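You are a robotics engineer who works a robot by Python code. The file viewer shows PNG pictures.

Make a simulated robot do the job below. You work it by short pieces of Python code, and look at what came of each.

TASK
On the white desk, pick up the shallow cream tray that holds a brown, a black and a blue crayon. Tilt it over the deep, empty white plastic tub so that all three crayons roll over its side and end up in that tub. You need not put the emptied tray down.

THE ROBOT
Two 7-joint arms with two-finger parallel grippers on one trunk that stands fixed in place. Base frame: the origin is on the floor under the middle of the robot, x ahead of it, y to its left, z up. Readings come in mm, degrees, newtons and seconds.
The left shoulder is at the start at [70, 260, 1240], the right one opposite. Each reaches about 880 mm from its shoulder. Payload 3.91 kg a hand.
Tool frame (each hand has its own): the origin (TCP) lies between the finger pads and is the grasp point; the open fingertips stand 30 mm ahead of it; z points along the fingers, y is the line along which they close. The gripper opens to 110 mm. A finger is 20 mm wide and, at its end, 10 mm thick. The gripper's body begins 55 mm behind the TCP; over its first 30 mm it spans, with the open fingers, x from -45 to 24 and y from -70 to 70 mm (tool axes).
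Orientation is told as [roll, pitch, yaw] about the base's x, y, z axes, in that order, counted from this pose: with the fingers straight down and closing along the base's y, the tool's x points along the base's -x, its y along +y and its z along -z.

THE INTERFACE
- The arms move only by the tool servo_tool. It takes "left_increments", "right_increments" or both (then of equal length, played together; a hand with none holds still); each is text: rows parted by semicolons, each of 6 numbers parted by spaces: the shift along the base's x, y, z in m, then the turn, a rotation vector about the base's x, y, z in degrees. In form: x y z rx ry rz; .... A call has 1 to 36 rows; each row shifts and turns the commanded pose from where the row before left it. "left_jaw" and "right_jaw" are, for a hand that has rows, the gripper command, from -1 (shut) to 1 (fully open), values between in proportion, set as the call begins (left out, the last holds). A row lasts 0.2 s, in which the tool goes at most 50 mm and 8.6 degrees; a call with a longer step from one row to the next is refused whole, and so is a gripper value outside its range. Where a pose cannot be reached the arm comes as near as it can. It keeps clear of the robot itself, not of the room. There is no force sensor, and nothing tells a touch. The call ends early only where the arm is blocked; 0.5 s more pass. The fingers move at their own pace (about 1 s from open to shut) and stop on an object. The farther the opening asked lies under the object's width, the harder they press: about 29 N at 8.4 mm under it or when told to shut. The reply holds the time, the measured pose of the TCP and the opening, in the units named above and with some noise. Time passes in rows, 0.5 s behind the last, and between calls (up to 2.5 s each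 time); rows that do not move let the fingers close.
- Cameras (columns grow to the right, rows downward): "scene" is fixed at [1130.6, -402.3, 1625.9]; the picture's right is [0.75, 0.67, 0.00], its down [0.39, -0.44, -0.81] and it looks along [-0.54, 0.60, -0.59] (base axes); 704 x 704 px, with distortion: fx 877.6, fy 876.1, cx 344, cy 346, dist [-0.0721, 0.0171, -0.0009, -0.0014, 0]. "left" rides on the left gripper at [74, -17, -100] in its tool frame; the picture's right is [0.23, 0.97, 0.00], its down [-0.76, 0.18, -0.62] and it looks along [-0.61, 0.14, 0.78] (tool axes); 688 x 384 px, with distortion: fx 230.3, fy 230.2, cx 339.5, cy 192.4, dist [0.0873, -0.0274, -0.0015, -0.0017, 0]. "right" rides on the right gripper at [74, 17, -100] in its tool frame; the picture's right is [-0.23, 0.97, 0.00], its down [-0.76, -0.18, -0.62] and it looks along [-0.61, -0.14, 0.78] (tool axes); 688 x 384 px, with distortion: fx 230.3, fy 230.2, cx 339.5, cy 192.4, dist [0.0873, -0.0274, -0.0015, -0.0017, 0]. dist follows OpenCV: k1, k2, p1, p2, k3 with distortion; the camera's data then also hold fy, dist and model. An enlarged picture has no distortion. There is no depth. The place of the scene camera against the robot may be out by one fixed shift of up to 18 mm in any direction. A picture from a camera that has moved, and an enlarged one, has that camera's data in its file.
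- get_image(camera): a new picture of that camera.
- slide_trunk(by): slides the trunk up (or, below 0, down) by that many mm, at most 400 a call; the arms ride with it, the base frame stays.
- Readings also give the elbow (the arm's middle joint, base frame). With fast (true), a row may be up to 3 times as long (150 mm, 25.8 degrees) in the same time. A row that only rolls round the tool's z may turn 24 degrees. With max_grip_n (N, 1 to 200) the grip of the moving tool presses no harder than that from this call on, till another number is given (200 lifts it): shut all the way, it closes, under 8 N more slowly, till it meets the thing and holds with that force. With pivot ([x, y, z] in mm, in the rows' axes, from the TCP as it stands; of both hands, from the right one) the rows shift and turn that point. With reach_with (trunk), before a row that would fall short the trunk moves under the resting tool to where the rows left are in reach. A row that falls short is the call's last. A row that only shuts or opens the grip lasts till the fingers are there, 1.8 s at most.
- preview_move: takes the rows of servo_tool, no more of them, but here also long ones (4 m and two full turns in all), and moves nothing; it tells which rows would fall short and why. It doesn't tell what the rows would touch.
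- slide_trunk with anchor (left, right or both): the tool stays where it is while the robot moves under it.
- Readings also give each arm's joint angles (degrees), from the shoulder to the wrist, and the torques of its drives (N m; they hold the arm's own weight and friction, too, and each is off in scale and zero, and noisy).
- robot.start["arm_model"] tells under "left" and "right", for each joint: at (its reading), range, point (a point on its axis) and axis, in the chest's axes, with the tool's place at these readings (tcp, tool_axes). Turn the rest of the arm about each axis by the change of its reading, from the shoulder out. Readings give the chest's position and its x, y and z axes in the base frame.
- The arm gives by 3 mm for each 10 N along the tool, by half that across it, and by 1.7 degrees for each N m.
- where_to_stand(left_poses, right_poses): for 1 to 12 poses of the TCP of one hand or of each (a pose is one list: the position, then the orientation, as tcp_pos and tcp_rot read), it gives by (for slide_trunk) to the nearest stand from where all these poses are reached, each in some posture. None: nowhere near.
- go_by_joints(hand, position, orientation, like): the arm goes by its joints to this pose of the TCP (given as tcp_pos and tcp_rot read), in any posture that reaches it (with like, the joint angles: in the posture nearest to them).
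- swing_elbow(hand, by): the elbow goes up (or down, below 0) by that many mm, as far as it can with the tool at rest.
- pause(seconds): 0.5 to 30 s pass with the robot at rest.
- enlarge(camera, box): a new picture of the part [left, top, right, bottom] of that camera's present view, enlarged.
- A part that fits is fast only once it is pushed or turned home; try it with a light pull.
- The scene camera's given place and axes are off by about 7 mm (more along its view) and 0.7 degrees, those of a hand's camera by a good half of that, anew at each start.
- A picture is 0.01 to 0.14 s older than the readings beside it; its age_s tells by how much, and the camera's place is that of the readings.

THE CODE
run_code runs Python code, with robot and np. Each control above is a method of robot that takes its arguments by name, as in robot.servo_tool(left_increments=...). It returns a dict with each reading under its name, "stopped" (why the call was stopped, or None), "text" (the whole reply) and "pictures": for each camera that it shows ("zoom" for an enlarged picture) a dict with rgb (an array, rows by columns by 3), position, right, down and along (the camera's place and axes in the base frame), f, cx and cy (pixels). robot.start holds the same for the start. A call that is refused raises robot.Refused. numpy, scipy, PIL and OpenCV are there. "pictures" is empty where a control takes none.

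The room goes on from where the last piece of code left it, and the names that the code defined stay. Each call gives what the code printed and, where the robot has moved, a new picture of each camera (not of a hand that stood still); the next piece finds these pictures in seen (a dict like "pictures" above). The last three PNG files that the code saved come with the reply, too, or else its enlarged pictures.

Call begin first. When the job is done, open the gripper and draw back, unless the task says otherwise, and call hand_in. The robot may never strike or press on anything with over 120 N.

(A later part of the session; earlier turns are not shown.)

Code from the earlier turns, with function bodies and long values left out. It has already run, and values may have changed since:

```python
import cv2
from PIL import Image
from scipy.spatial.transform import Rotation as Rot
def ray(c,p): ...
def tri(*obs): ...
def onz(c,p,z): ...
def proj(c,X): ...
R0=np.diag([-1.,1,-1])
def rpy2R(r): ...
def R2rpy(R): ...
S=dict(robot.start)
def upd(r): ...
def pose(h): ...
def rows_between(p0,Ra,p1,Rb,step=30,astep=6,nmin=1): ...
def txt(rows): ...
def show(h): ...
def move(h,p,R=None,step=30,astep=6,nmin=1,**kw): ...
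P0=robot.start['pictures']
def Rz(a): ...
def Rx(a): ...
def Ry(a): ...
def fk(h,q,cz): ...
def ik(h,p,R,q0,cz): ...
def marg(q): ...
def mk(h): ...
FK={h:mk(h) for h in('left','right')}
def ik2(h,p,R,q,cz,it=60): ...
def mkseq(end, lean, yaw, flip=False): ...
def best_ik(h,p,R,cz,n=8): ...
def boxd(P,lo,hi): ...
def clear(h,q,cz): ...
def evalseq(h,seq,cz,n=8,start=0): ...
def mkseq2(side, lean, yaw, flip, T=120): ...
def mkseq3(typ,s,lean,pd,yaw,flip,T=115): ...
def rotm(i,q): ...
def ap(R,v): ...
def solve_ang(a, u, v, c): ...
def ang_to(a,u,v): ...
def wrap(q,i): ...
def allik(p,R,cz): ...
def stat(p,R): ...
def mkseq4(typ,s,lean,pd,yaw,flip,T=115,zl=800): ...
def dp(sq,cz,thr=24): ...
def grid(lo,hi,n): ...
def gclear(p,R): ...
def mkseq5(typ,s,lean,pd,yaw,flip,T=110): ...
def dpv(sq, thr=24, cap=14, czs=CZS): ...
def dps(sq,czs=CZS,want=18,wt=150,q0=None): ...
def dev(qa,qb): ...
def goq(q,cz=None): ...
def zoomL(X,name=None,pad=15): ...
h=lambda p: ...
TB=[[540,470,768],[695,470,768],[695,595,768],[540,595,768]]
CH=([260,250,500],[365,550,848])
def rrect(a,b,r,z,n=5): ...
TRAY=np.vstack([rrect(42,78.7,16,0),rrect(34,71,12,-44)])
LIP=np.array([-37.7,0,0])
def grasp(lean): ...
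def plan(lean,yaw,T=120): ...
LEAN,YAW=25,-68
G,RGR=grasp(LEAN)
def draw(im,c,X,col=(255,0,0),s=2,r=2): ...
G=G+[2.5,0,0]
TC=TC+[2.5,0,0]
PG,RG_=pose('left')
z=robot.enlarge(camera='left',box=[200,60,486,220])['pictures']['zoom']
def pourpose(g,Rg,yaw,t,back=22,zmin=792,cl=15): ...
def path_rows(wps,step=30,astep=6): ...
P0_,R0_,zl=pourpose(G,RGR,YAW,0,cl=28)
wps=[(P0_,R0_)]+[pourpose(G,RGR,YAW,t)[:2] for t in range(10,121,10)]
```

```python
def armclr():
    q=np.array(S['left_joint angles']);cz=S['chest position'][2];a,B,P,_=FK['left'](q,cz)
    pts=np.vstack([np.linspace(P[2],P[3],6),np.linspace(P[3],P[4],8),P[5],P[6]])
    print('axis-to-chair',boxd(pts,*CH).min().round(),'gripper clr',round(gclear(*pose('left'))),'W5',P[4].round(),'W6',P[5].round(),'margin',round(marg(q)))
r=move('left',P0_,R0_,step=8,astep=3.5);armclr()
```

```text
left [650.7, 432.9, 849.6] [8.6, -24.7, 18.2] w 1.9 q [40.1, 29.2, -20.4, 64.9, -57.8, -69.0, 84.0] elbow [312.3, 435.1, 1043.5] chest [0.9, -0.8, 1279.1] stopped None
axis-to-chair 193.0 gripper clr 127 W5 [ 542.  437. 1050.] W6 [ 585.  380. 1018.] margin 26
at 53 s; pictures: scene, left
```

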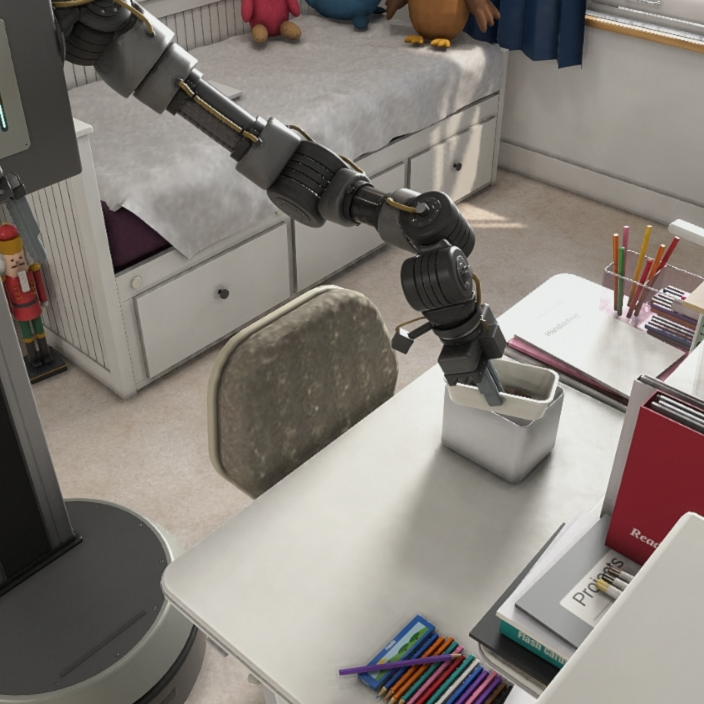

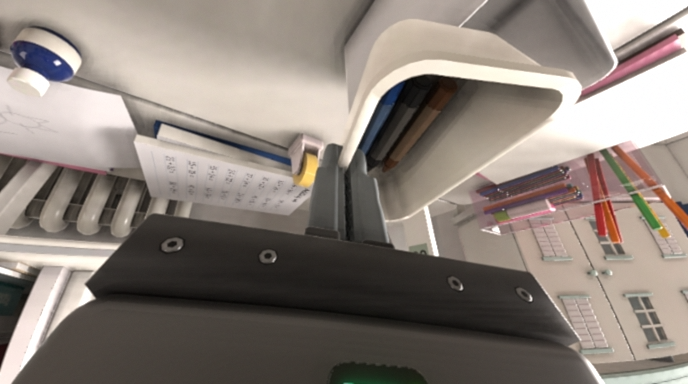

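```python
def tilt(t0,t1,d=2.5,**kw):
    ts=np.linspace(t0,t1,int(round(abs(t1-t0)/d))+1)[1:]
    wps=[pourpose(G,RGR,YAW,t,**kw)[:2] for t in ts]
    rows=path_rows(wps,8,d*1.5)
    for i in range(0,len(rows),36):
        r=upd(robot.servo_tool(left_increments=txt(rows[i:i+36])))
        if r['stopped']:break
    show('left');print('target',wps[-1][0].round(1),R2rpy(wps[-1][1]).round(1));armclr();return r
r=tilt(0,50,cl=18)
z=robot.enlarge(camera='scene',box=[410,290,610,490])['pictures']['zoom']
```

```text
left [637.9, 466.0, 877.2] [-44.9, -18.4, 39.7] w 1.9 q [31.6, 35.1, 7.9, 56.7, -69.2, -22.9, 84.4] elbow [259.5, 480.4, 1033.7] chest [0.2, 1.4, 1281.4] stopped None
target [638.4 465.7 878.5] [-44.8 -18.3  39.3]
axis-to-chair 187.0 gripper clr 91 W5 [ 465.  589. 1033.] W6 [ 520.  542. 1006.] margin 15
at 58 s; pictures: scene, left, 074_zoom.png
```

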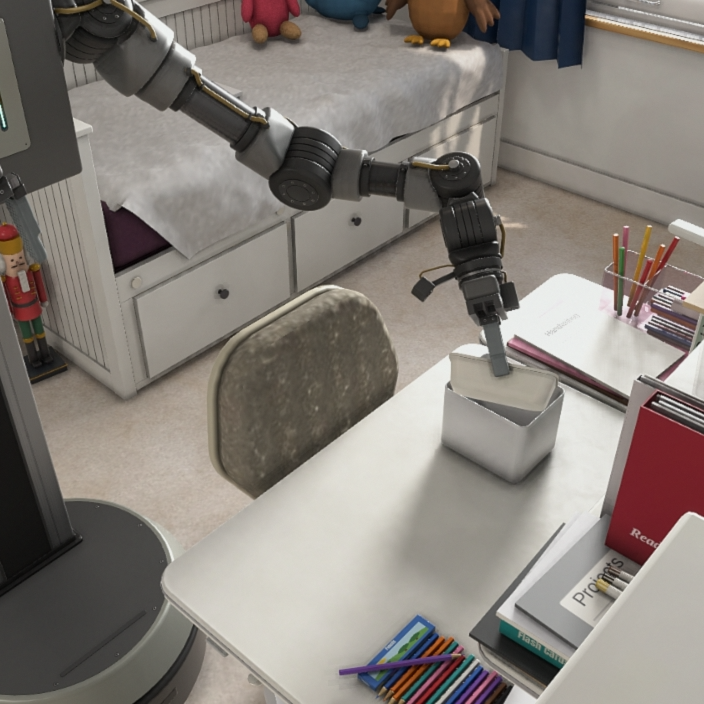

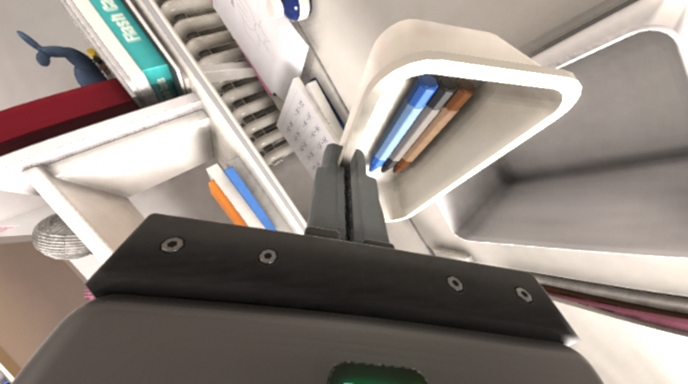

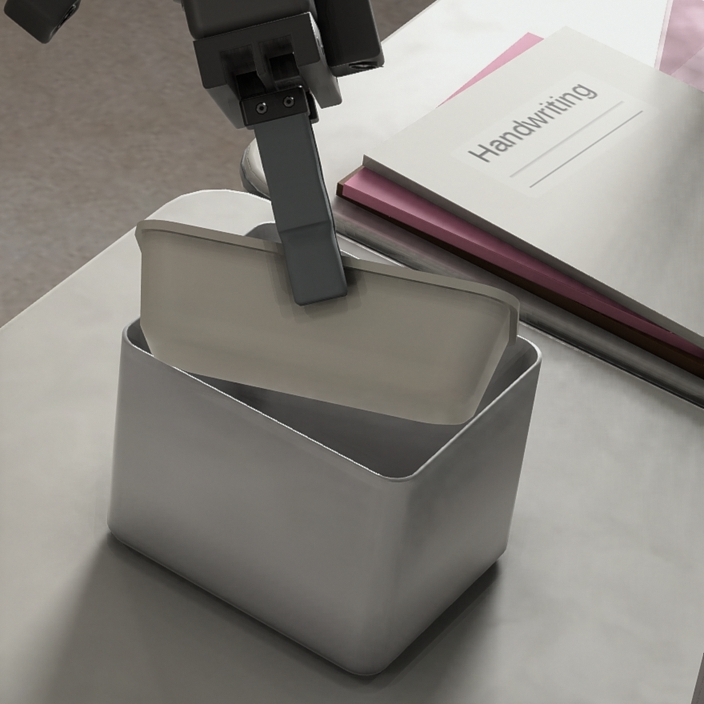

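```python
r=upd(robot.swing_elbow(hand='left',by=45));show('left');armclr()
r=upd(robot.slide_trunk(by=-60,anchor='left'));show('left');armclr()
r=upd(robot.swing_elbow(hand='left',by=20));show('left');armclr()
sq=[pourpose(G,RGR,YAW,t)[:2] for t in range(50,121,10)]
for c in(1220,1190,1160):
    v,path,czs,ss=dps(sq,czs=[c],q0=np.array(S['left_joint angles']),want=15)
    print(c,round(v))
    if path is not None:
        for q,s in zip(path,ss):print('   ',q.round(),round(s),FK['left'](q,c)[2][3].round())
print(robot.preview_move(left_increments=txt(path_rows(sq[1:],1000,100)))['text'])
```

```text
left [638.1, 466.2, 877.5] [-44.8, -18.2, 39.7] w 1.9 q [34.2, 47.1, -22.9, 62.7, -54.3, -3.7, 102.1] elbow [243.8, 528.4, 1076.5] chest [0.2, 1.2, 1281.2] stopped None
axis-to-chair 217.0 gripper clr 91 W5 [ 472.  576. 1056.] W6 [ 520.  541. 1007.] margin 30
left [638.8, 466.4, 879.4] [-44.9, -18.3, 39.7] w 1.9 q [36.5, 50.7, -21.0, 70.9, -59.8, -6.3, 110.3] elbow [242.6, 546.0, 1042.0] chest [-0.7, 0.9, 1219.7] stopped None
axis-to-chair 190.0 gripper clr 93 W5 [ 472.  580. 1054.] W6 [ 520.  542. 1006.] margin 24
left [638.2, 464.9, 876.7] [-44.7, -18.2, 39.7] w 1.9 q [39.4, 54.4, -31.6, 72.5, -53.6, -1.7, 115.2] elbow [241.9, 557.3, 1055.3] chest [-0.6, 1.0, 1219.7] stopped None
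axis-to-chair 208.0 gripper clr 91 W5 [ 472.  574. 1056.] W6 [ 520.  541. 1005.] margin 30
1220 1000000000
1190 1866
    [ 43.  57. -36.  75. -54.  -0. 120.] 30 [ 239.  568. 1047.]
    [ 39.  59. -34.  72. -48.  11. 120.] 36 [ 223.  574. 1041.]
    [ 36.  59. -34.  67. -42.  24. 121.] 42 [ 214.  575. 1034.]
    [ 34.  58. -33.  61. -38.  36. 122.] 46 [ 211.  571. 1024.]
    [ 33.  56. -34.  53. -33.  49. 125.] 39 [ 214.  563. 1013.]
    [ 34.  53. -35.  44. -28.  62. 128.] 29 [ 226.  550. 1001.]
    [ 36.  49. -36.  32. -24.  75. 133.] 19 [245. 531. 990.]
    [ 38.  45. -34.  24. -22.  85. 138.] 13 [262. 516. 986.]
1160 1580
    [ 45.  58. -33.  77. -58.  -2. 122.] 26 [ 241.  571. 1026.]
    [ 40.  59. -30.  74. -52.   9. 121.] 32 [ 223.  577. 1018.]
    [ 35.  59. -27.  70. -48.  21. 121.] 36 [ 212.  577. 1007.]
    [ 33.  58. -26.  64. -44.  33. 122.] 40 [207. 574. 997.]
    [ 31.  57. -25.  57. -40.  44. 123.] 36 [208. 568. 987.]
    [ 32.  54. -26.  49. -38.  57. 124.] 27 [217. 558. 977.]
    [ 34.  51. -28.  40. -34.  68. 128.] 18 [230. 545. 968.]
    [ 35.  49. -25.  34. -34.  77. 131.] 13 [241. 535. 962.]
left hand would fall short: row 7 (row 7: the arm is stretched; short by 9.0 mm and 5.0 degrees; the last pose is in reach with the trunk moved by -150.0 mm; with reach_with the robot looks for a place from which the rows are in reach)
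at 61 s; pictures: scene, right
```

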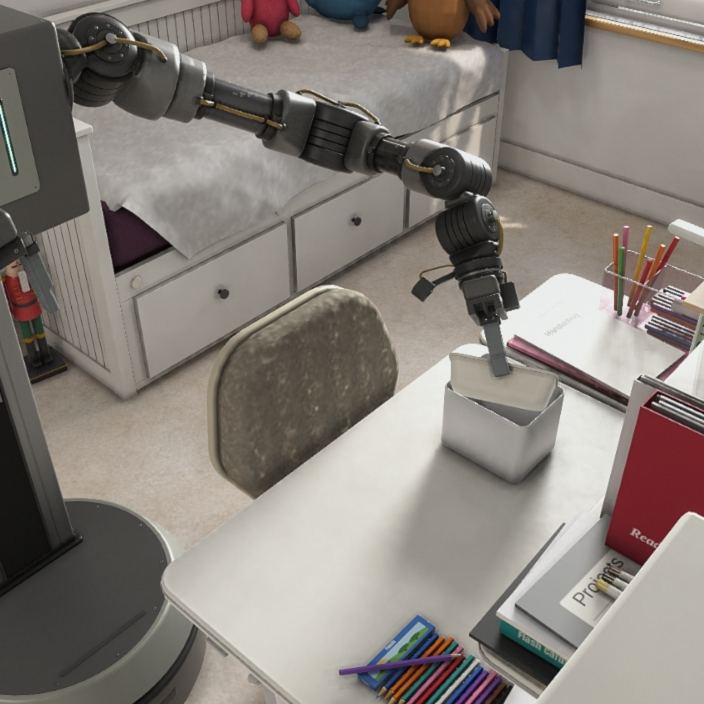

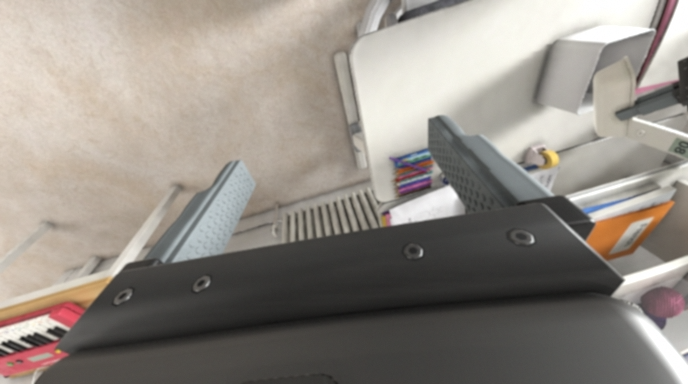

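```python
r=upd(robot.slide_trunk(by=-45,anchor='left'));show('left');armclr()
def trayframe():
    p,R=pose('left');Rt=R@RGR.T;return p-Rt@(G-TC),Rt
def overlay(name):
    v=robot.get_image(camera='left')['pictures']['left']
    im=cv2.resize(v['rgb'],None,fx=2,fy=2,interpolation=cv2.INTER_CUBIC);c,Rt=trayframe()
    draw(im,v,rrect(42,78.7,16,-2)@Rt.T+c,(255,0,0));draw(im,v,rrect(74.5,59,12,0)+[620.5,530,768],(0,200,0),r=3)
    Image.fromarray(im).save(name)
    print('lip centre',(c+Rt@LIP).round(),'crayon ends at lip',(c+Rt@(LIP+[0,-44,0])).round(),(c+Rt@(LIP+[0,44,0])).round())
overlay('a.png')
print(robot.preview_move(left_increments=txt(path_rows(sq[1:],1000,100)))['text'])
```

```text
left [638.4, 466.5, 878.6] [-44.9, -18.3, 39.7] w 1.9 q [42.7, 56.6, -30.8, 76.5, -57.9, -2.7, 119.9] elbow [239.6, 563.4, 1030.6] chest [-1.8, 0.2, 1177.1] stopped None
axis-to-chair 186.0 gripper clr 92 W5 [ 472.  576. 1057.] W6 [ 520.  542. 1007.] margin 26
lip centre [629. 510. 813.] crayon ends at lip [588. 494. 813.] [669. 527. 813.]
every row is in reach
at 63 s; pictures: scene, right, a.png
```

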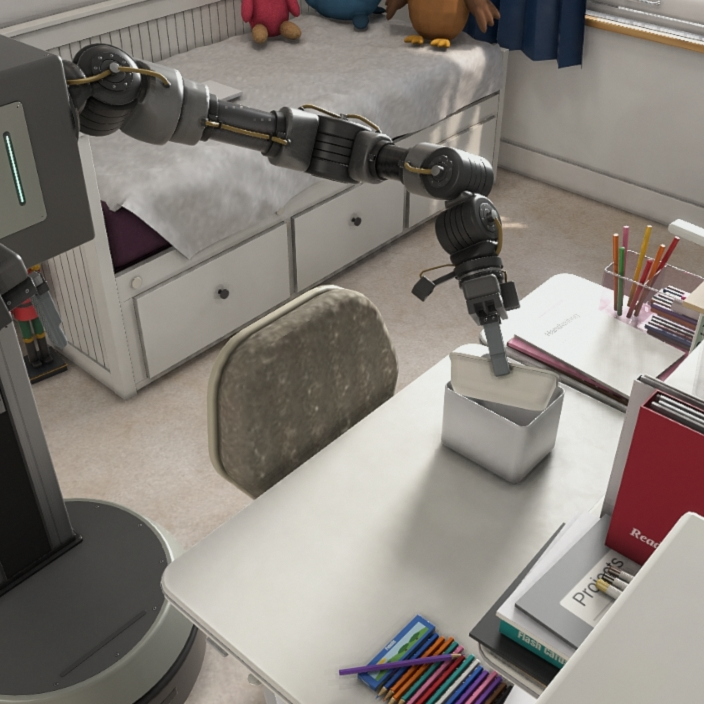

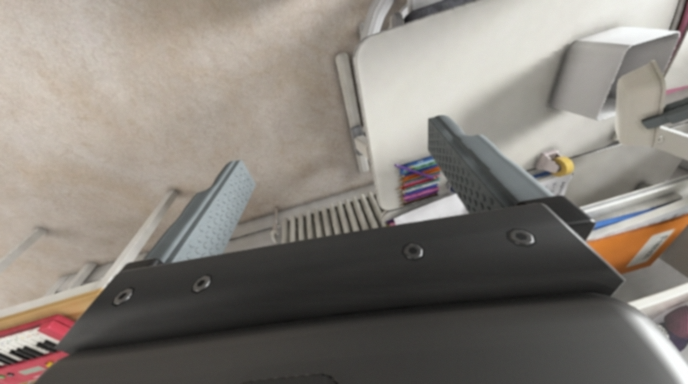

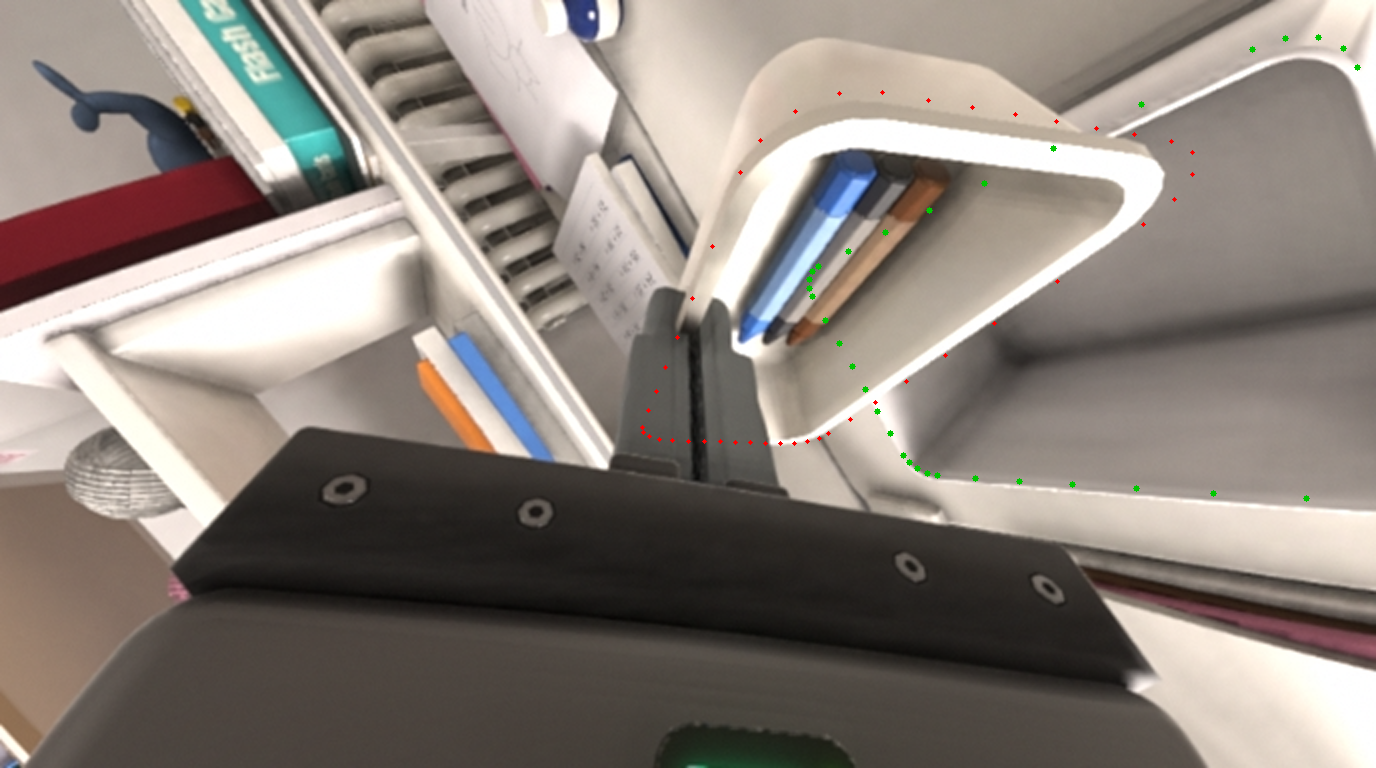

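```python
r=tilt(50,85,d=2,cl=16,back=20)
overlay('a.png')
```

```text
left [618.7, 510.9, 868.3] [-78.2, -5.6, 46.3] w 1.9 q [31.9, 54.0, -20.5, 55.1, -50.1, 37.7, 113.1] elbow [217.3, 560.0, 997.7] chest [-1.7, 0.4, 1177.1] stopped None
target [620.5 509.8 871.1] [-78.2  -5.5  46.4]
axis-to-chair 142.0 gripper clr 40 W5 [429. 652. 961.] W6 [482. 634. 908.] margin 34
lip centre [626. 513. 789.] crayon ends at lip [585. 496. 789.] [667. 529. 789.]
at 67 s; pictures: scene, left, a.png
```

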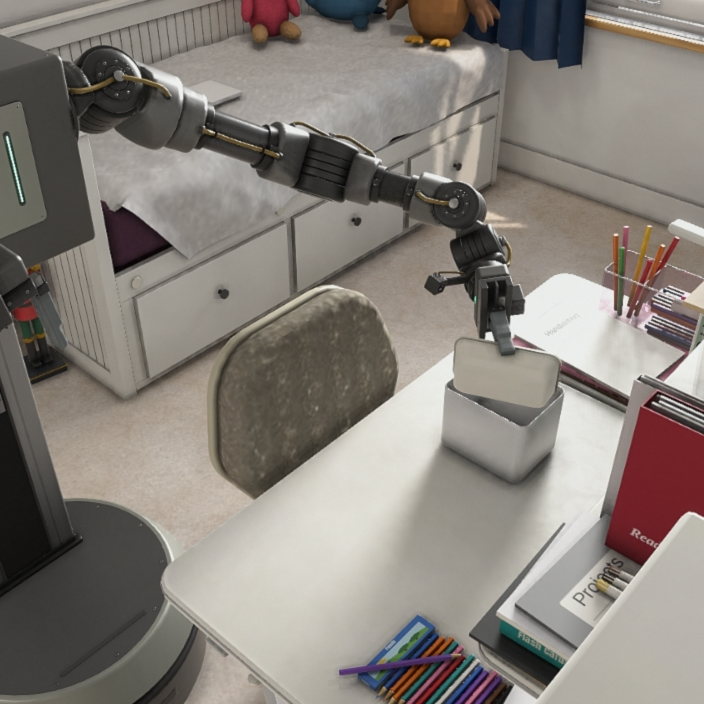

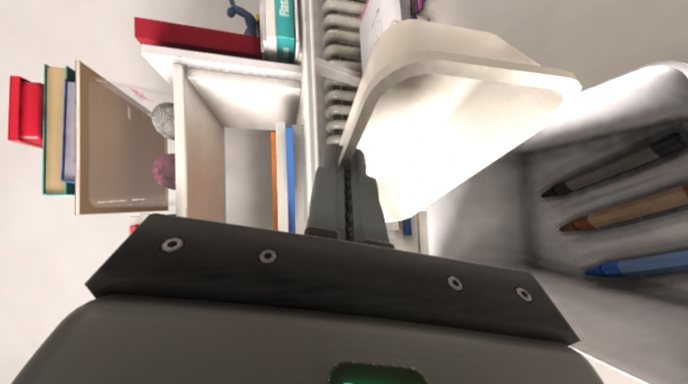

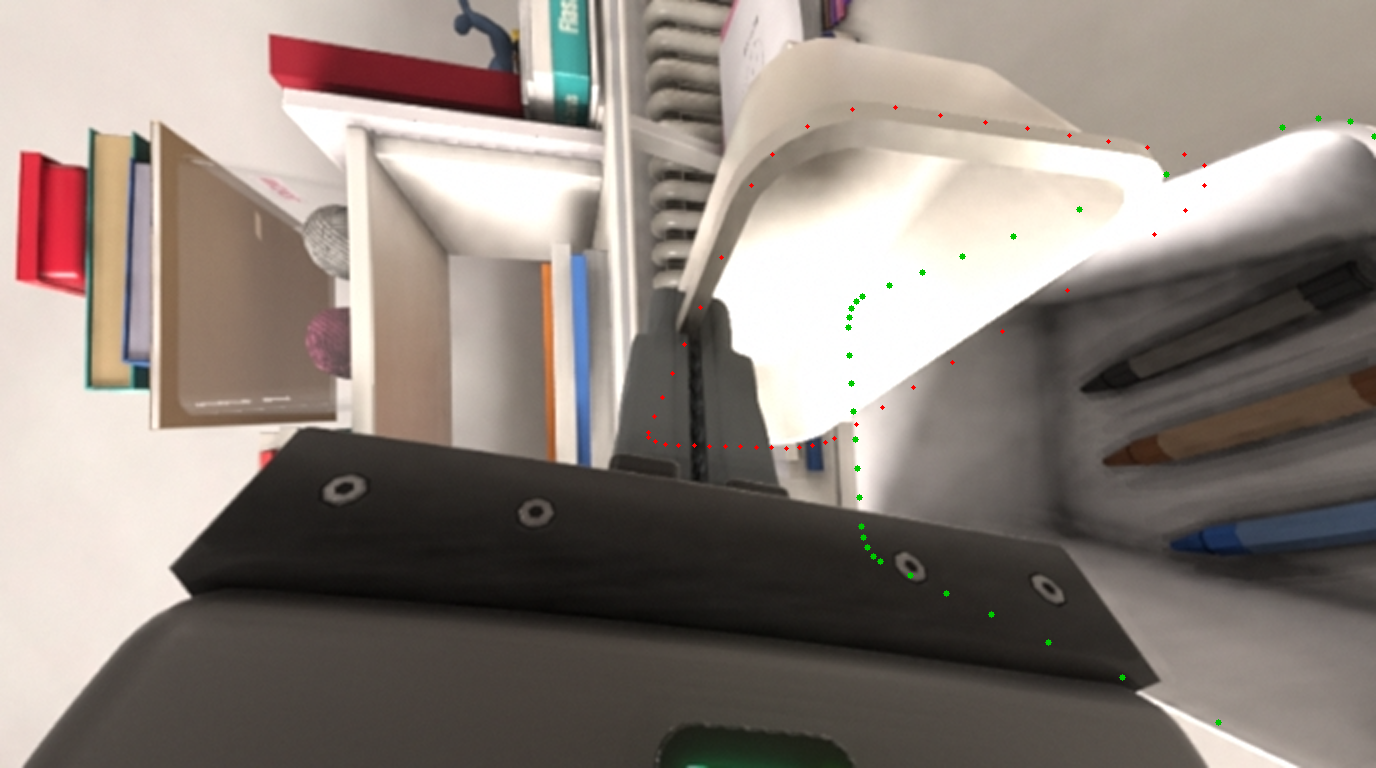

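```python
r=tilt(85,50,d=3.5,cl=24)
r=upd(robot.slide_trunk(by=103,anchor='left'));show('left');armclr()
r=tilt(50,0,d=4,cl=28)
```

```text
left [641.7, 463.4, 886.7] [-44.5, -18.3, 39.4] w 1.9 q [43.9, 56.0, -30.0, 76.4, -59.9, -3.7, 120.0] elbow [244.5, 565.3, 1032.4] chest [-1.4, -0.0, 1177.1] stopped None
target [638.4 465.7 884.5] [-44.8 -18.3  39.3]
axis-to-chair 187.0 gripper clr 101 W5 [ 477.  574. 1066.] W6 [ 524.  539. 1016.] margin 24
left [640.6, 463.9, 885.6] [-44.5, -18.3, 39.2] w 1.9 q [38.1, 51.2, -33.9, 66.0, -49.5, 0.3, 109.7] elbow [246.4, 543.8, 1095.0] chest [0.7, 0.3, 1274.9] stopped None
axis-to-chair 230.0 gripper clr 100 W5 [ 476.  570. 1067.] W6 [ 524.  539. 1015.] margin 34
left [652.6, 433.2, 848.9] [8.9, -24.8, 17.9] w 1.9 q [54.5, 37.3, -54.1, 63.7, -64.7, -49.7, 111.7] elbow [337.1, 468.4, 1106.5] chest [1.0, -0.2, 1275.0] stopped None
target [651.2 433.8 849.1] [  8.8 -24.7  18.3]
axis-to-chair 255.0 gripper clr 127 W5 [ 566.  423. 1083.] W6 [ 585.  380. 1022.] margin 19
at 75 s; pictures: scene, right, left
```

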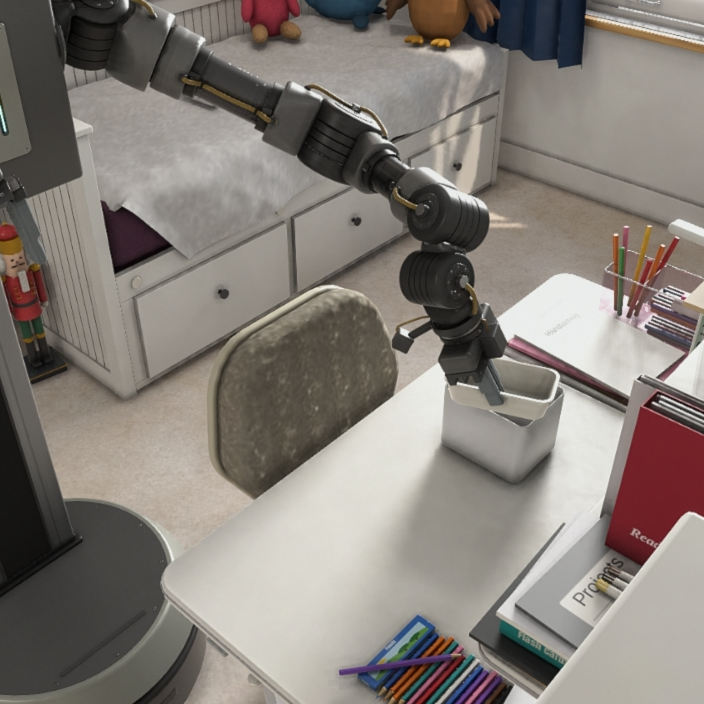

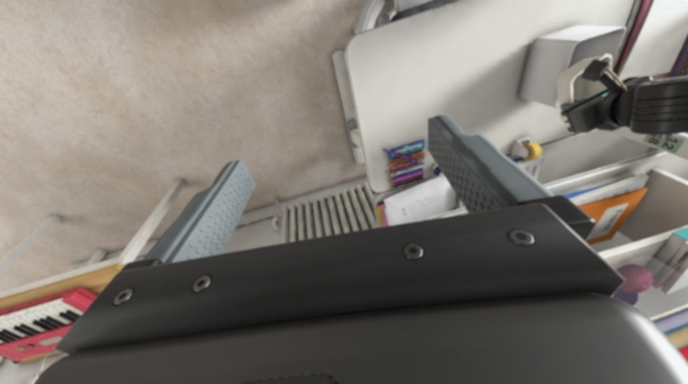

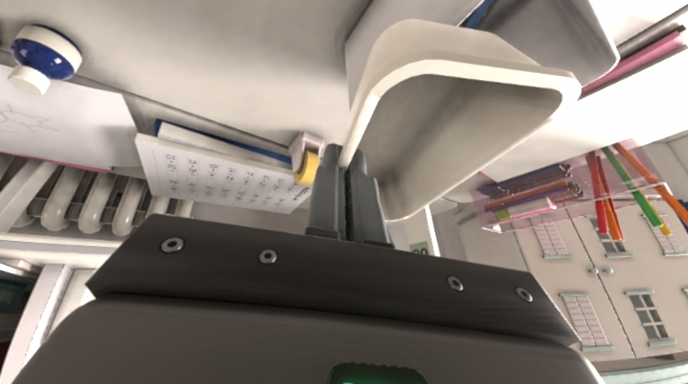

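```python
r=upd(robot.swing_elbow(hand='left',by=-55));show('left')
r=move('left',PG+[0,0,145],RG_,step=10,astep=4.5);armclr()
if not r['stopped'] and np.linalg.norm(pose('left')[0]-PG-[0,0,145])<6:
    r=upd(robot.slide_trunk(by=-110));show('left');armclr()
    r=move('left',PG+[0,0,12],RG_,step=5);armclr()
```

```text
left [652.7, 433.4, 848.7] [8.8, -24.9, 18.2] w 1.9 q [43.5, 31.8, -28.2, 64.1, -61.6, -64.3, 92.5] elbow [315.7, 449.6, 1058.3] chest [0.9, 0.2, 1278.2] stopped None
left [662.5, 321.2, 848.9] [9.1, -24.3, 85.9] w 1.9 q [54.9, 6.9, -20.4, 33.1, -31.4, -96.6, 124.2] elbow [396.4, 292.9, 1083.7] chest [0.9, 0.2, 1278.2] stopped None
axis-to-chair 239.0 gripper clr 194 W5 [ 624.  285. 1040.] W6 [ 686.  242. 1021.] margin 18
left [661.5, 322.8, 739.6] [9.0, -24.3, 85.9] w 1.9 q [55.3, 6.9, -20.8, 32.0, -31.9, -95.8, 124.8] elbow [397.4, 293.8, 980.8] chest [-0.9, 1.6, 1171.6] stopped None
axis-to-chair 137.0 gripper clr 119 W5 [625. 286. 932.] W6 [686. 242. 912.] margin 19
left [662.1, 318.7, 715.8] [9.4, -24.7, 85.7] w 1.9 q [57.2, 5.3, -25.6, 23.5, -25.5, -89.1, 121.0] elbow [404.6, 281.4, 989.8] chest [-0.5, 1.5, 1171.5] stopped None
axis-to-chair 147.0 gripper clr 95 W5 [625. 275. 916.] W6 [688. 239. 888.] margin 22
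at 83 s; pictures: scene, right, left
```

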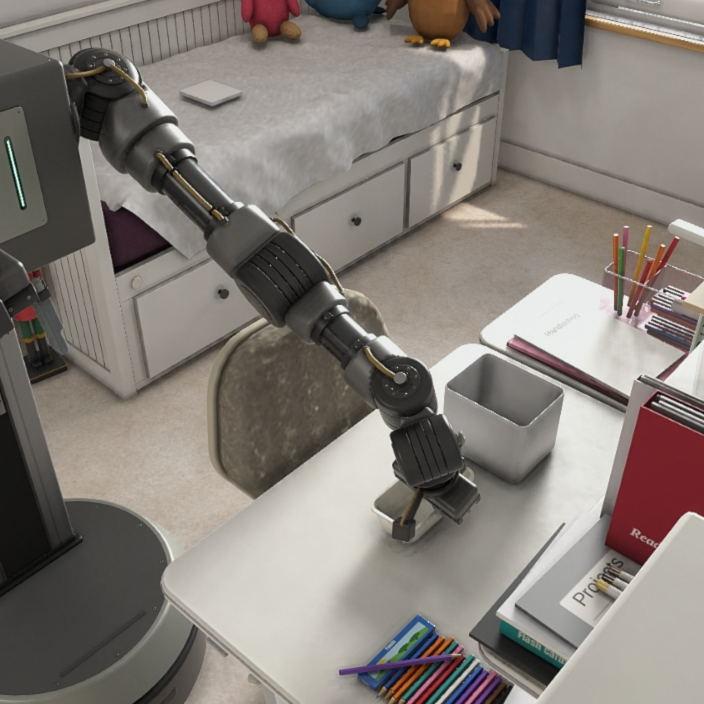

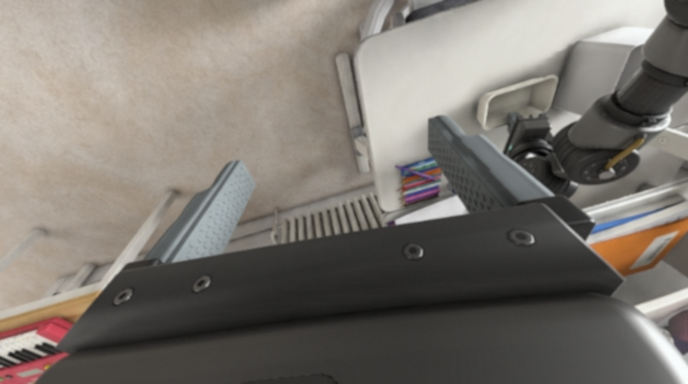

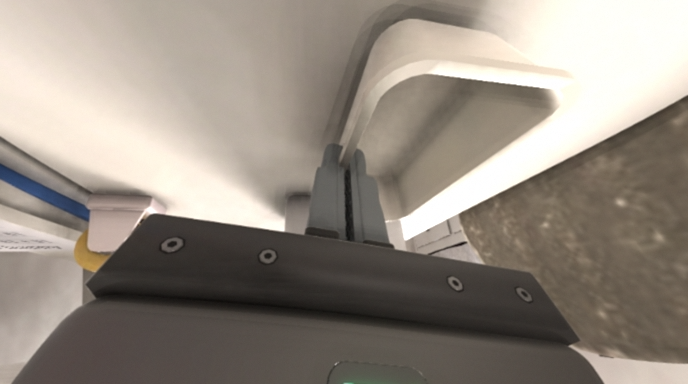

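```python
r=move('left',PG+[-1.5,0,0],RG_,step=2.5)
if abs(pose('left')[0][2]-PG[2])<2.5:
    r=upd(robot.servo_tool(left_increments='0 0 0 0 0 0; 0 0 0 0 0 0; 0 0 0 0 0 0',left_jaw=-1+2*28/110));show('left')
    r=move('left',PG+[2,0,38],RG_,step=7)
```

```text
left [659.9, 322.0, 705.1] [9.7, -24.6, 85.5] w 1.9 q [57.5, 4.7, -26.7, 20.3, -22.8, -86.4, 118.9] elbow [403.0, 278.3, 990.2] chest [-0.7, 1.5, 1171.6] stopped None
left [659.9, 322.0, 704.8] [9.7, -24.6, 85.1] w 27.9 q [57.2, 4.9, -26.7, 21.0, -23.4, -86.6, 119.1] elbow [405.3, 278.4, 986.4] chest [-0.5, 1.5, 1171.5] stopped None
left [663.2, 320.1, 742.0] [9.1, -24.2, 85.7] w 27.9 q [55.4, 6.7, -20.8, 32.0, -30.7, -96.0, 123.5] elbow [397.7, 293.8, 980.4] chest [-0.7, 1.7, 1171.5] stopped None
at 87 s; pictures: scene, left
```

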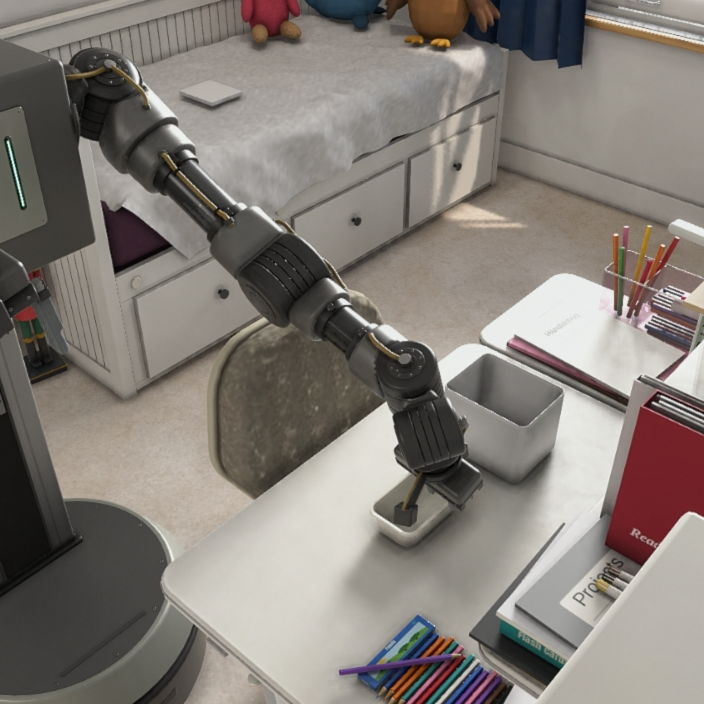

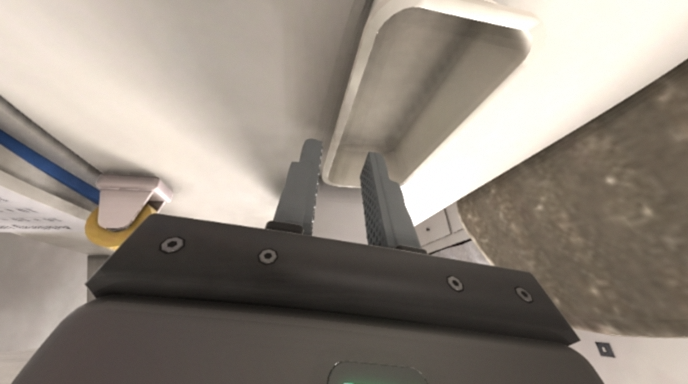

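```python
r=upd(robot.slide_trunk(by=215));show('left')
r=move('left',[595,510,945],Rx(-8)@Rz(70)@R0,step=20,astep=4,left_jaw=1);armclr()
z=zoomL(TB+[[540,470,655],[695,595,655]],'a.png')
```

```text
left [663.7, 320.9, 955.8] [9.1, -24.2, 85.7] w 27.9 q [55.5, 6.8, -20.2, 32.4, -32.1, -96.6, 124.5] elbow [398.9, 296.0, 1189.4] chest [0.3, -0.5, 1380.3] stopped None
left [595.5, 510.0, 944.2] [-2.6, 7.4, 70.0] w 109.7 q [48.7, 25.6, 27.6, 31.6, -61.9, -89.1, 95.7] elbow [338.8, 437.7, 1180.8] chest [-0.4, -0.0, 1382.4] stopped None
axis-to-chair 315.0 gripper clr 217 W5 [ 526.  569. 1131.] W6 [ 596.  535. 1134.] margin 22
at 93 s; pictures: scene, right, left, a.png
```

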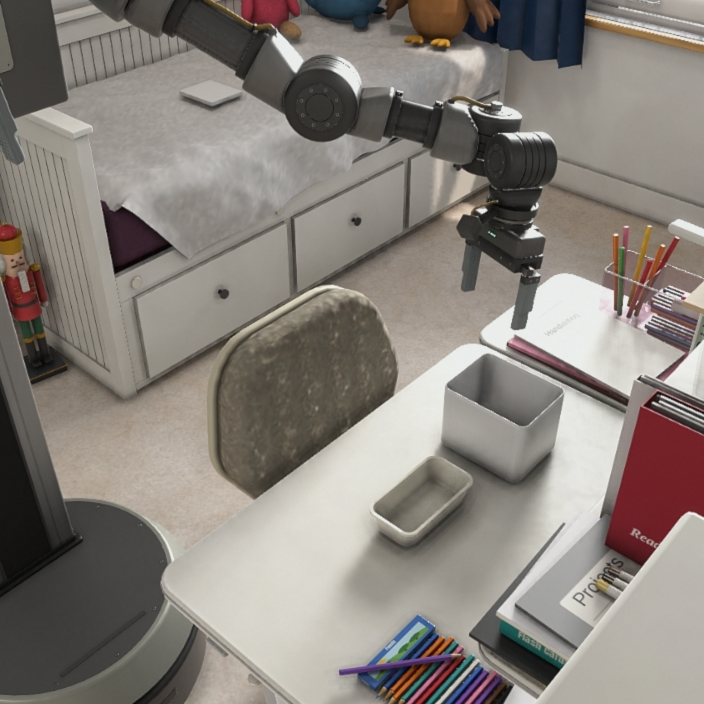

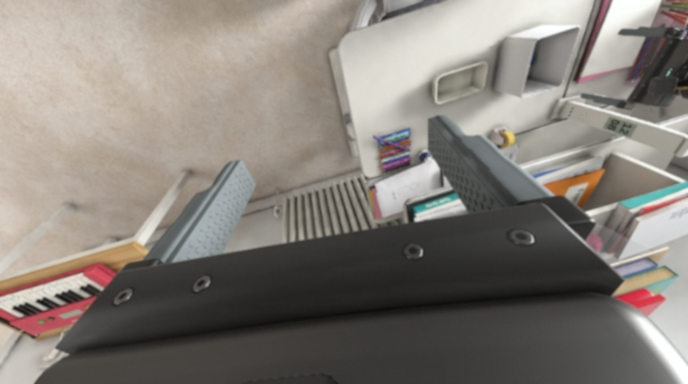

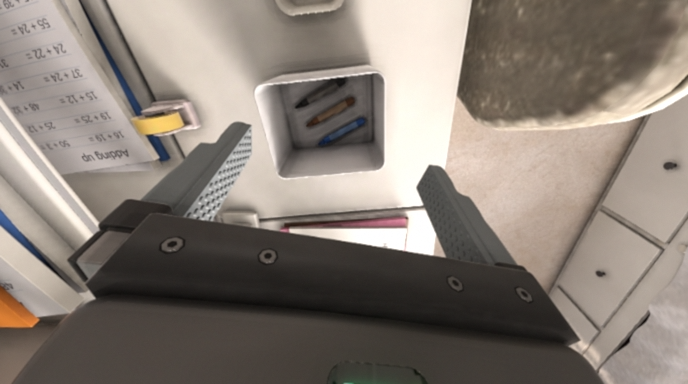

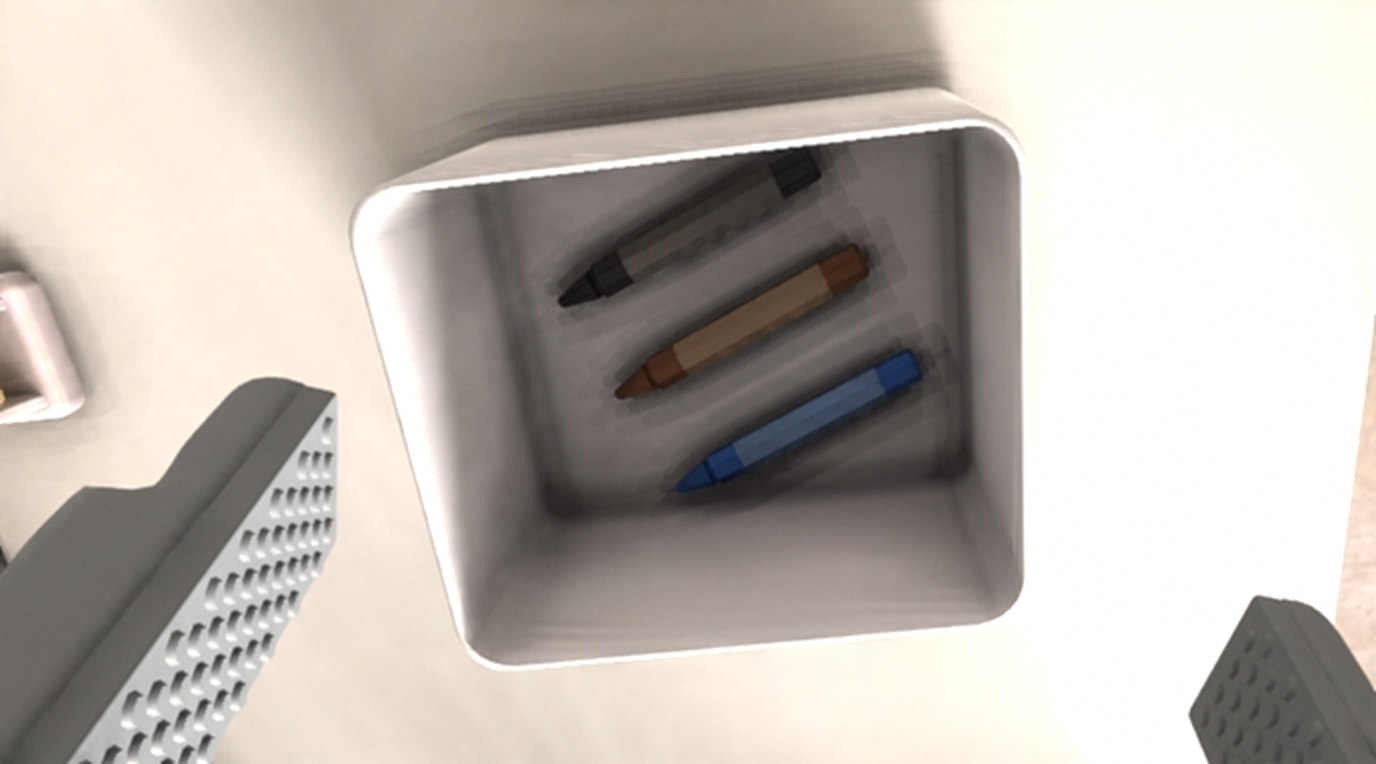

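```python
r=move('left',[560,400,980],Rx(5)@Rz(60)@R0,step=20,astep=4)
r=upd(robot.slide_trunk(by=40));show('left')
r=upd(robot.pause(seconds=1))
a=robot.get_image(camera='scene')['pictures']['scene']['rgb'].astype(int);b=P0['scene']['rgb'].astype(int)
Image.fromarray(np.clip(np.abs(a-b)*3,0,255).astype(np.uint8)).save('diff.png')
```

```text
left [560.3, 399.4, 979.7] [2.7, -4.5, 60.0] w 109.7 q [30.7, 3.9, 24.1, 83.8, -33.8, -115.3, 68.2] elbow [286.6, 294.7, 1073.9] chest [-0.6, -0.8, 1383.2] stopped None
left [560.8, 399.8, 1018.3] [2.7, -4.4, 60.0] w 109.7 q [30.7, 4.0, 23.8, 83.9, -32.8, -115.4, 67.5] elbow [285.6, 300.1, 1110.0] chest [0.8, -0.5, 1421.6] stopped None
at 97 s; pictures: scene, right, left, diff.png
```

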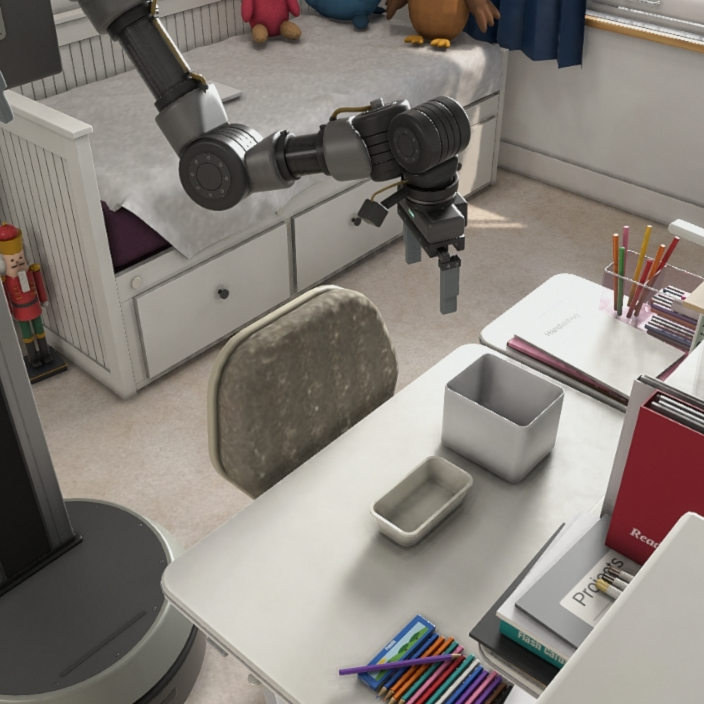

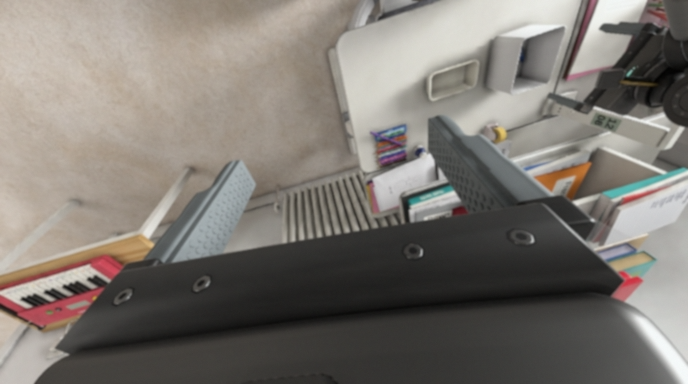

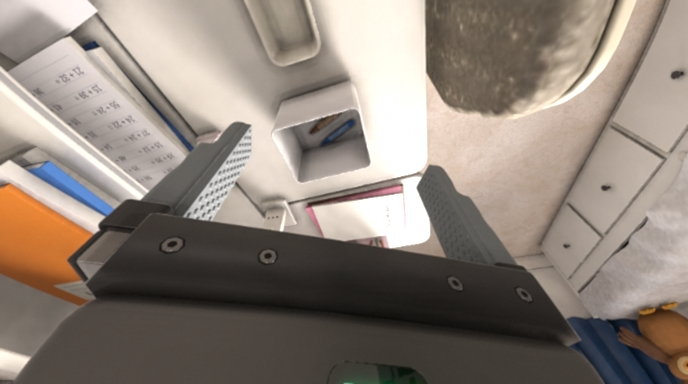

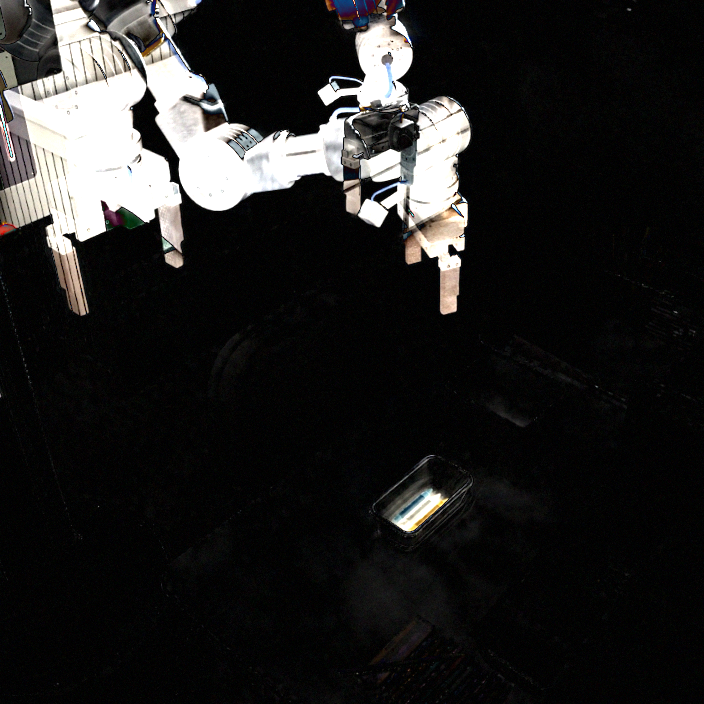

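Request:
hand_in()

```text
Handed in.
```

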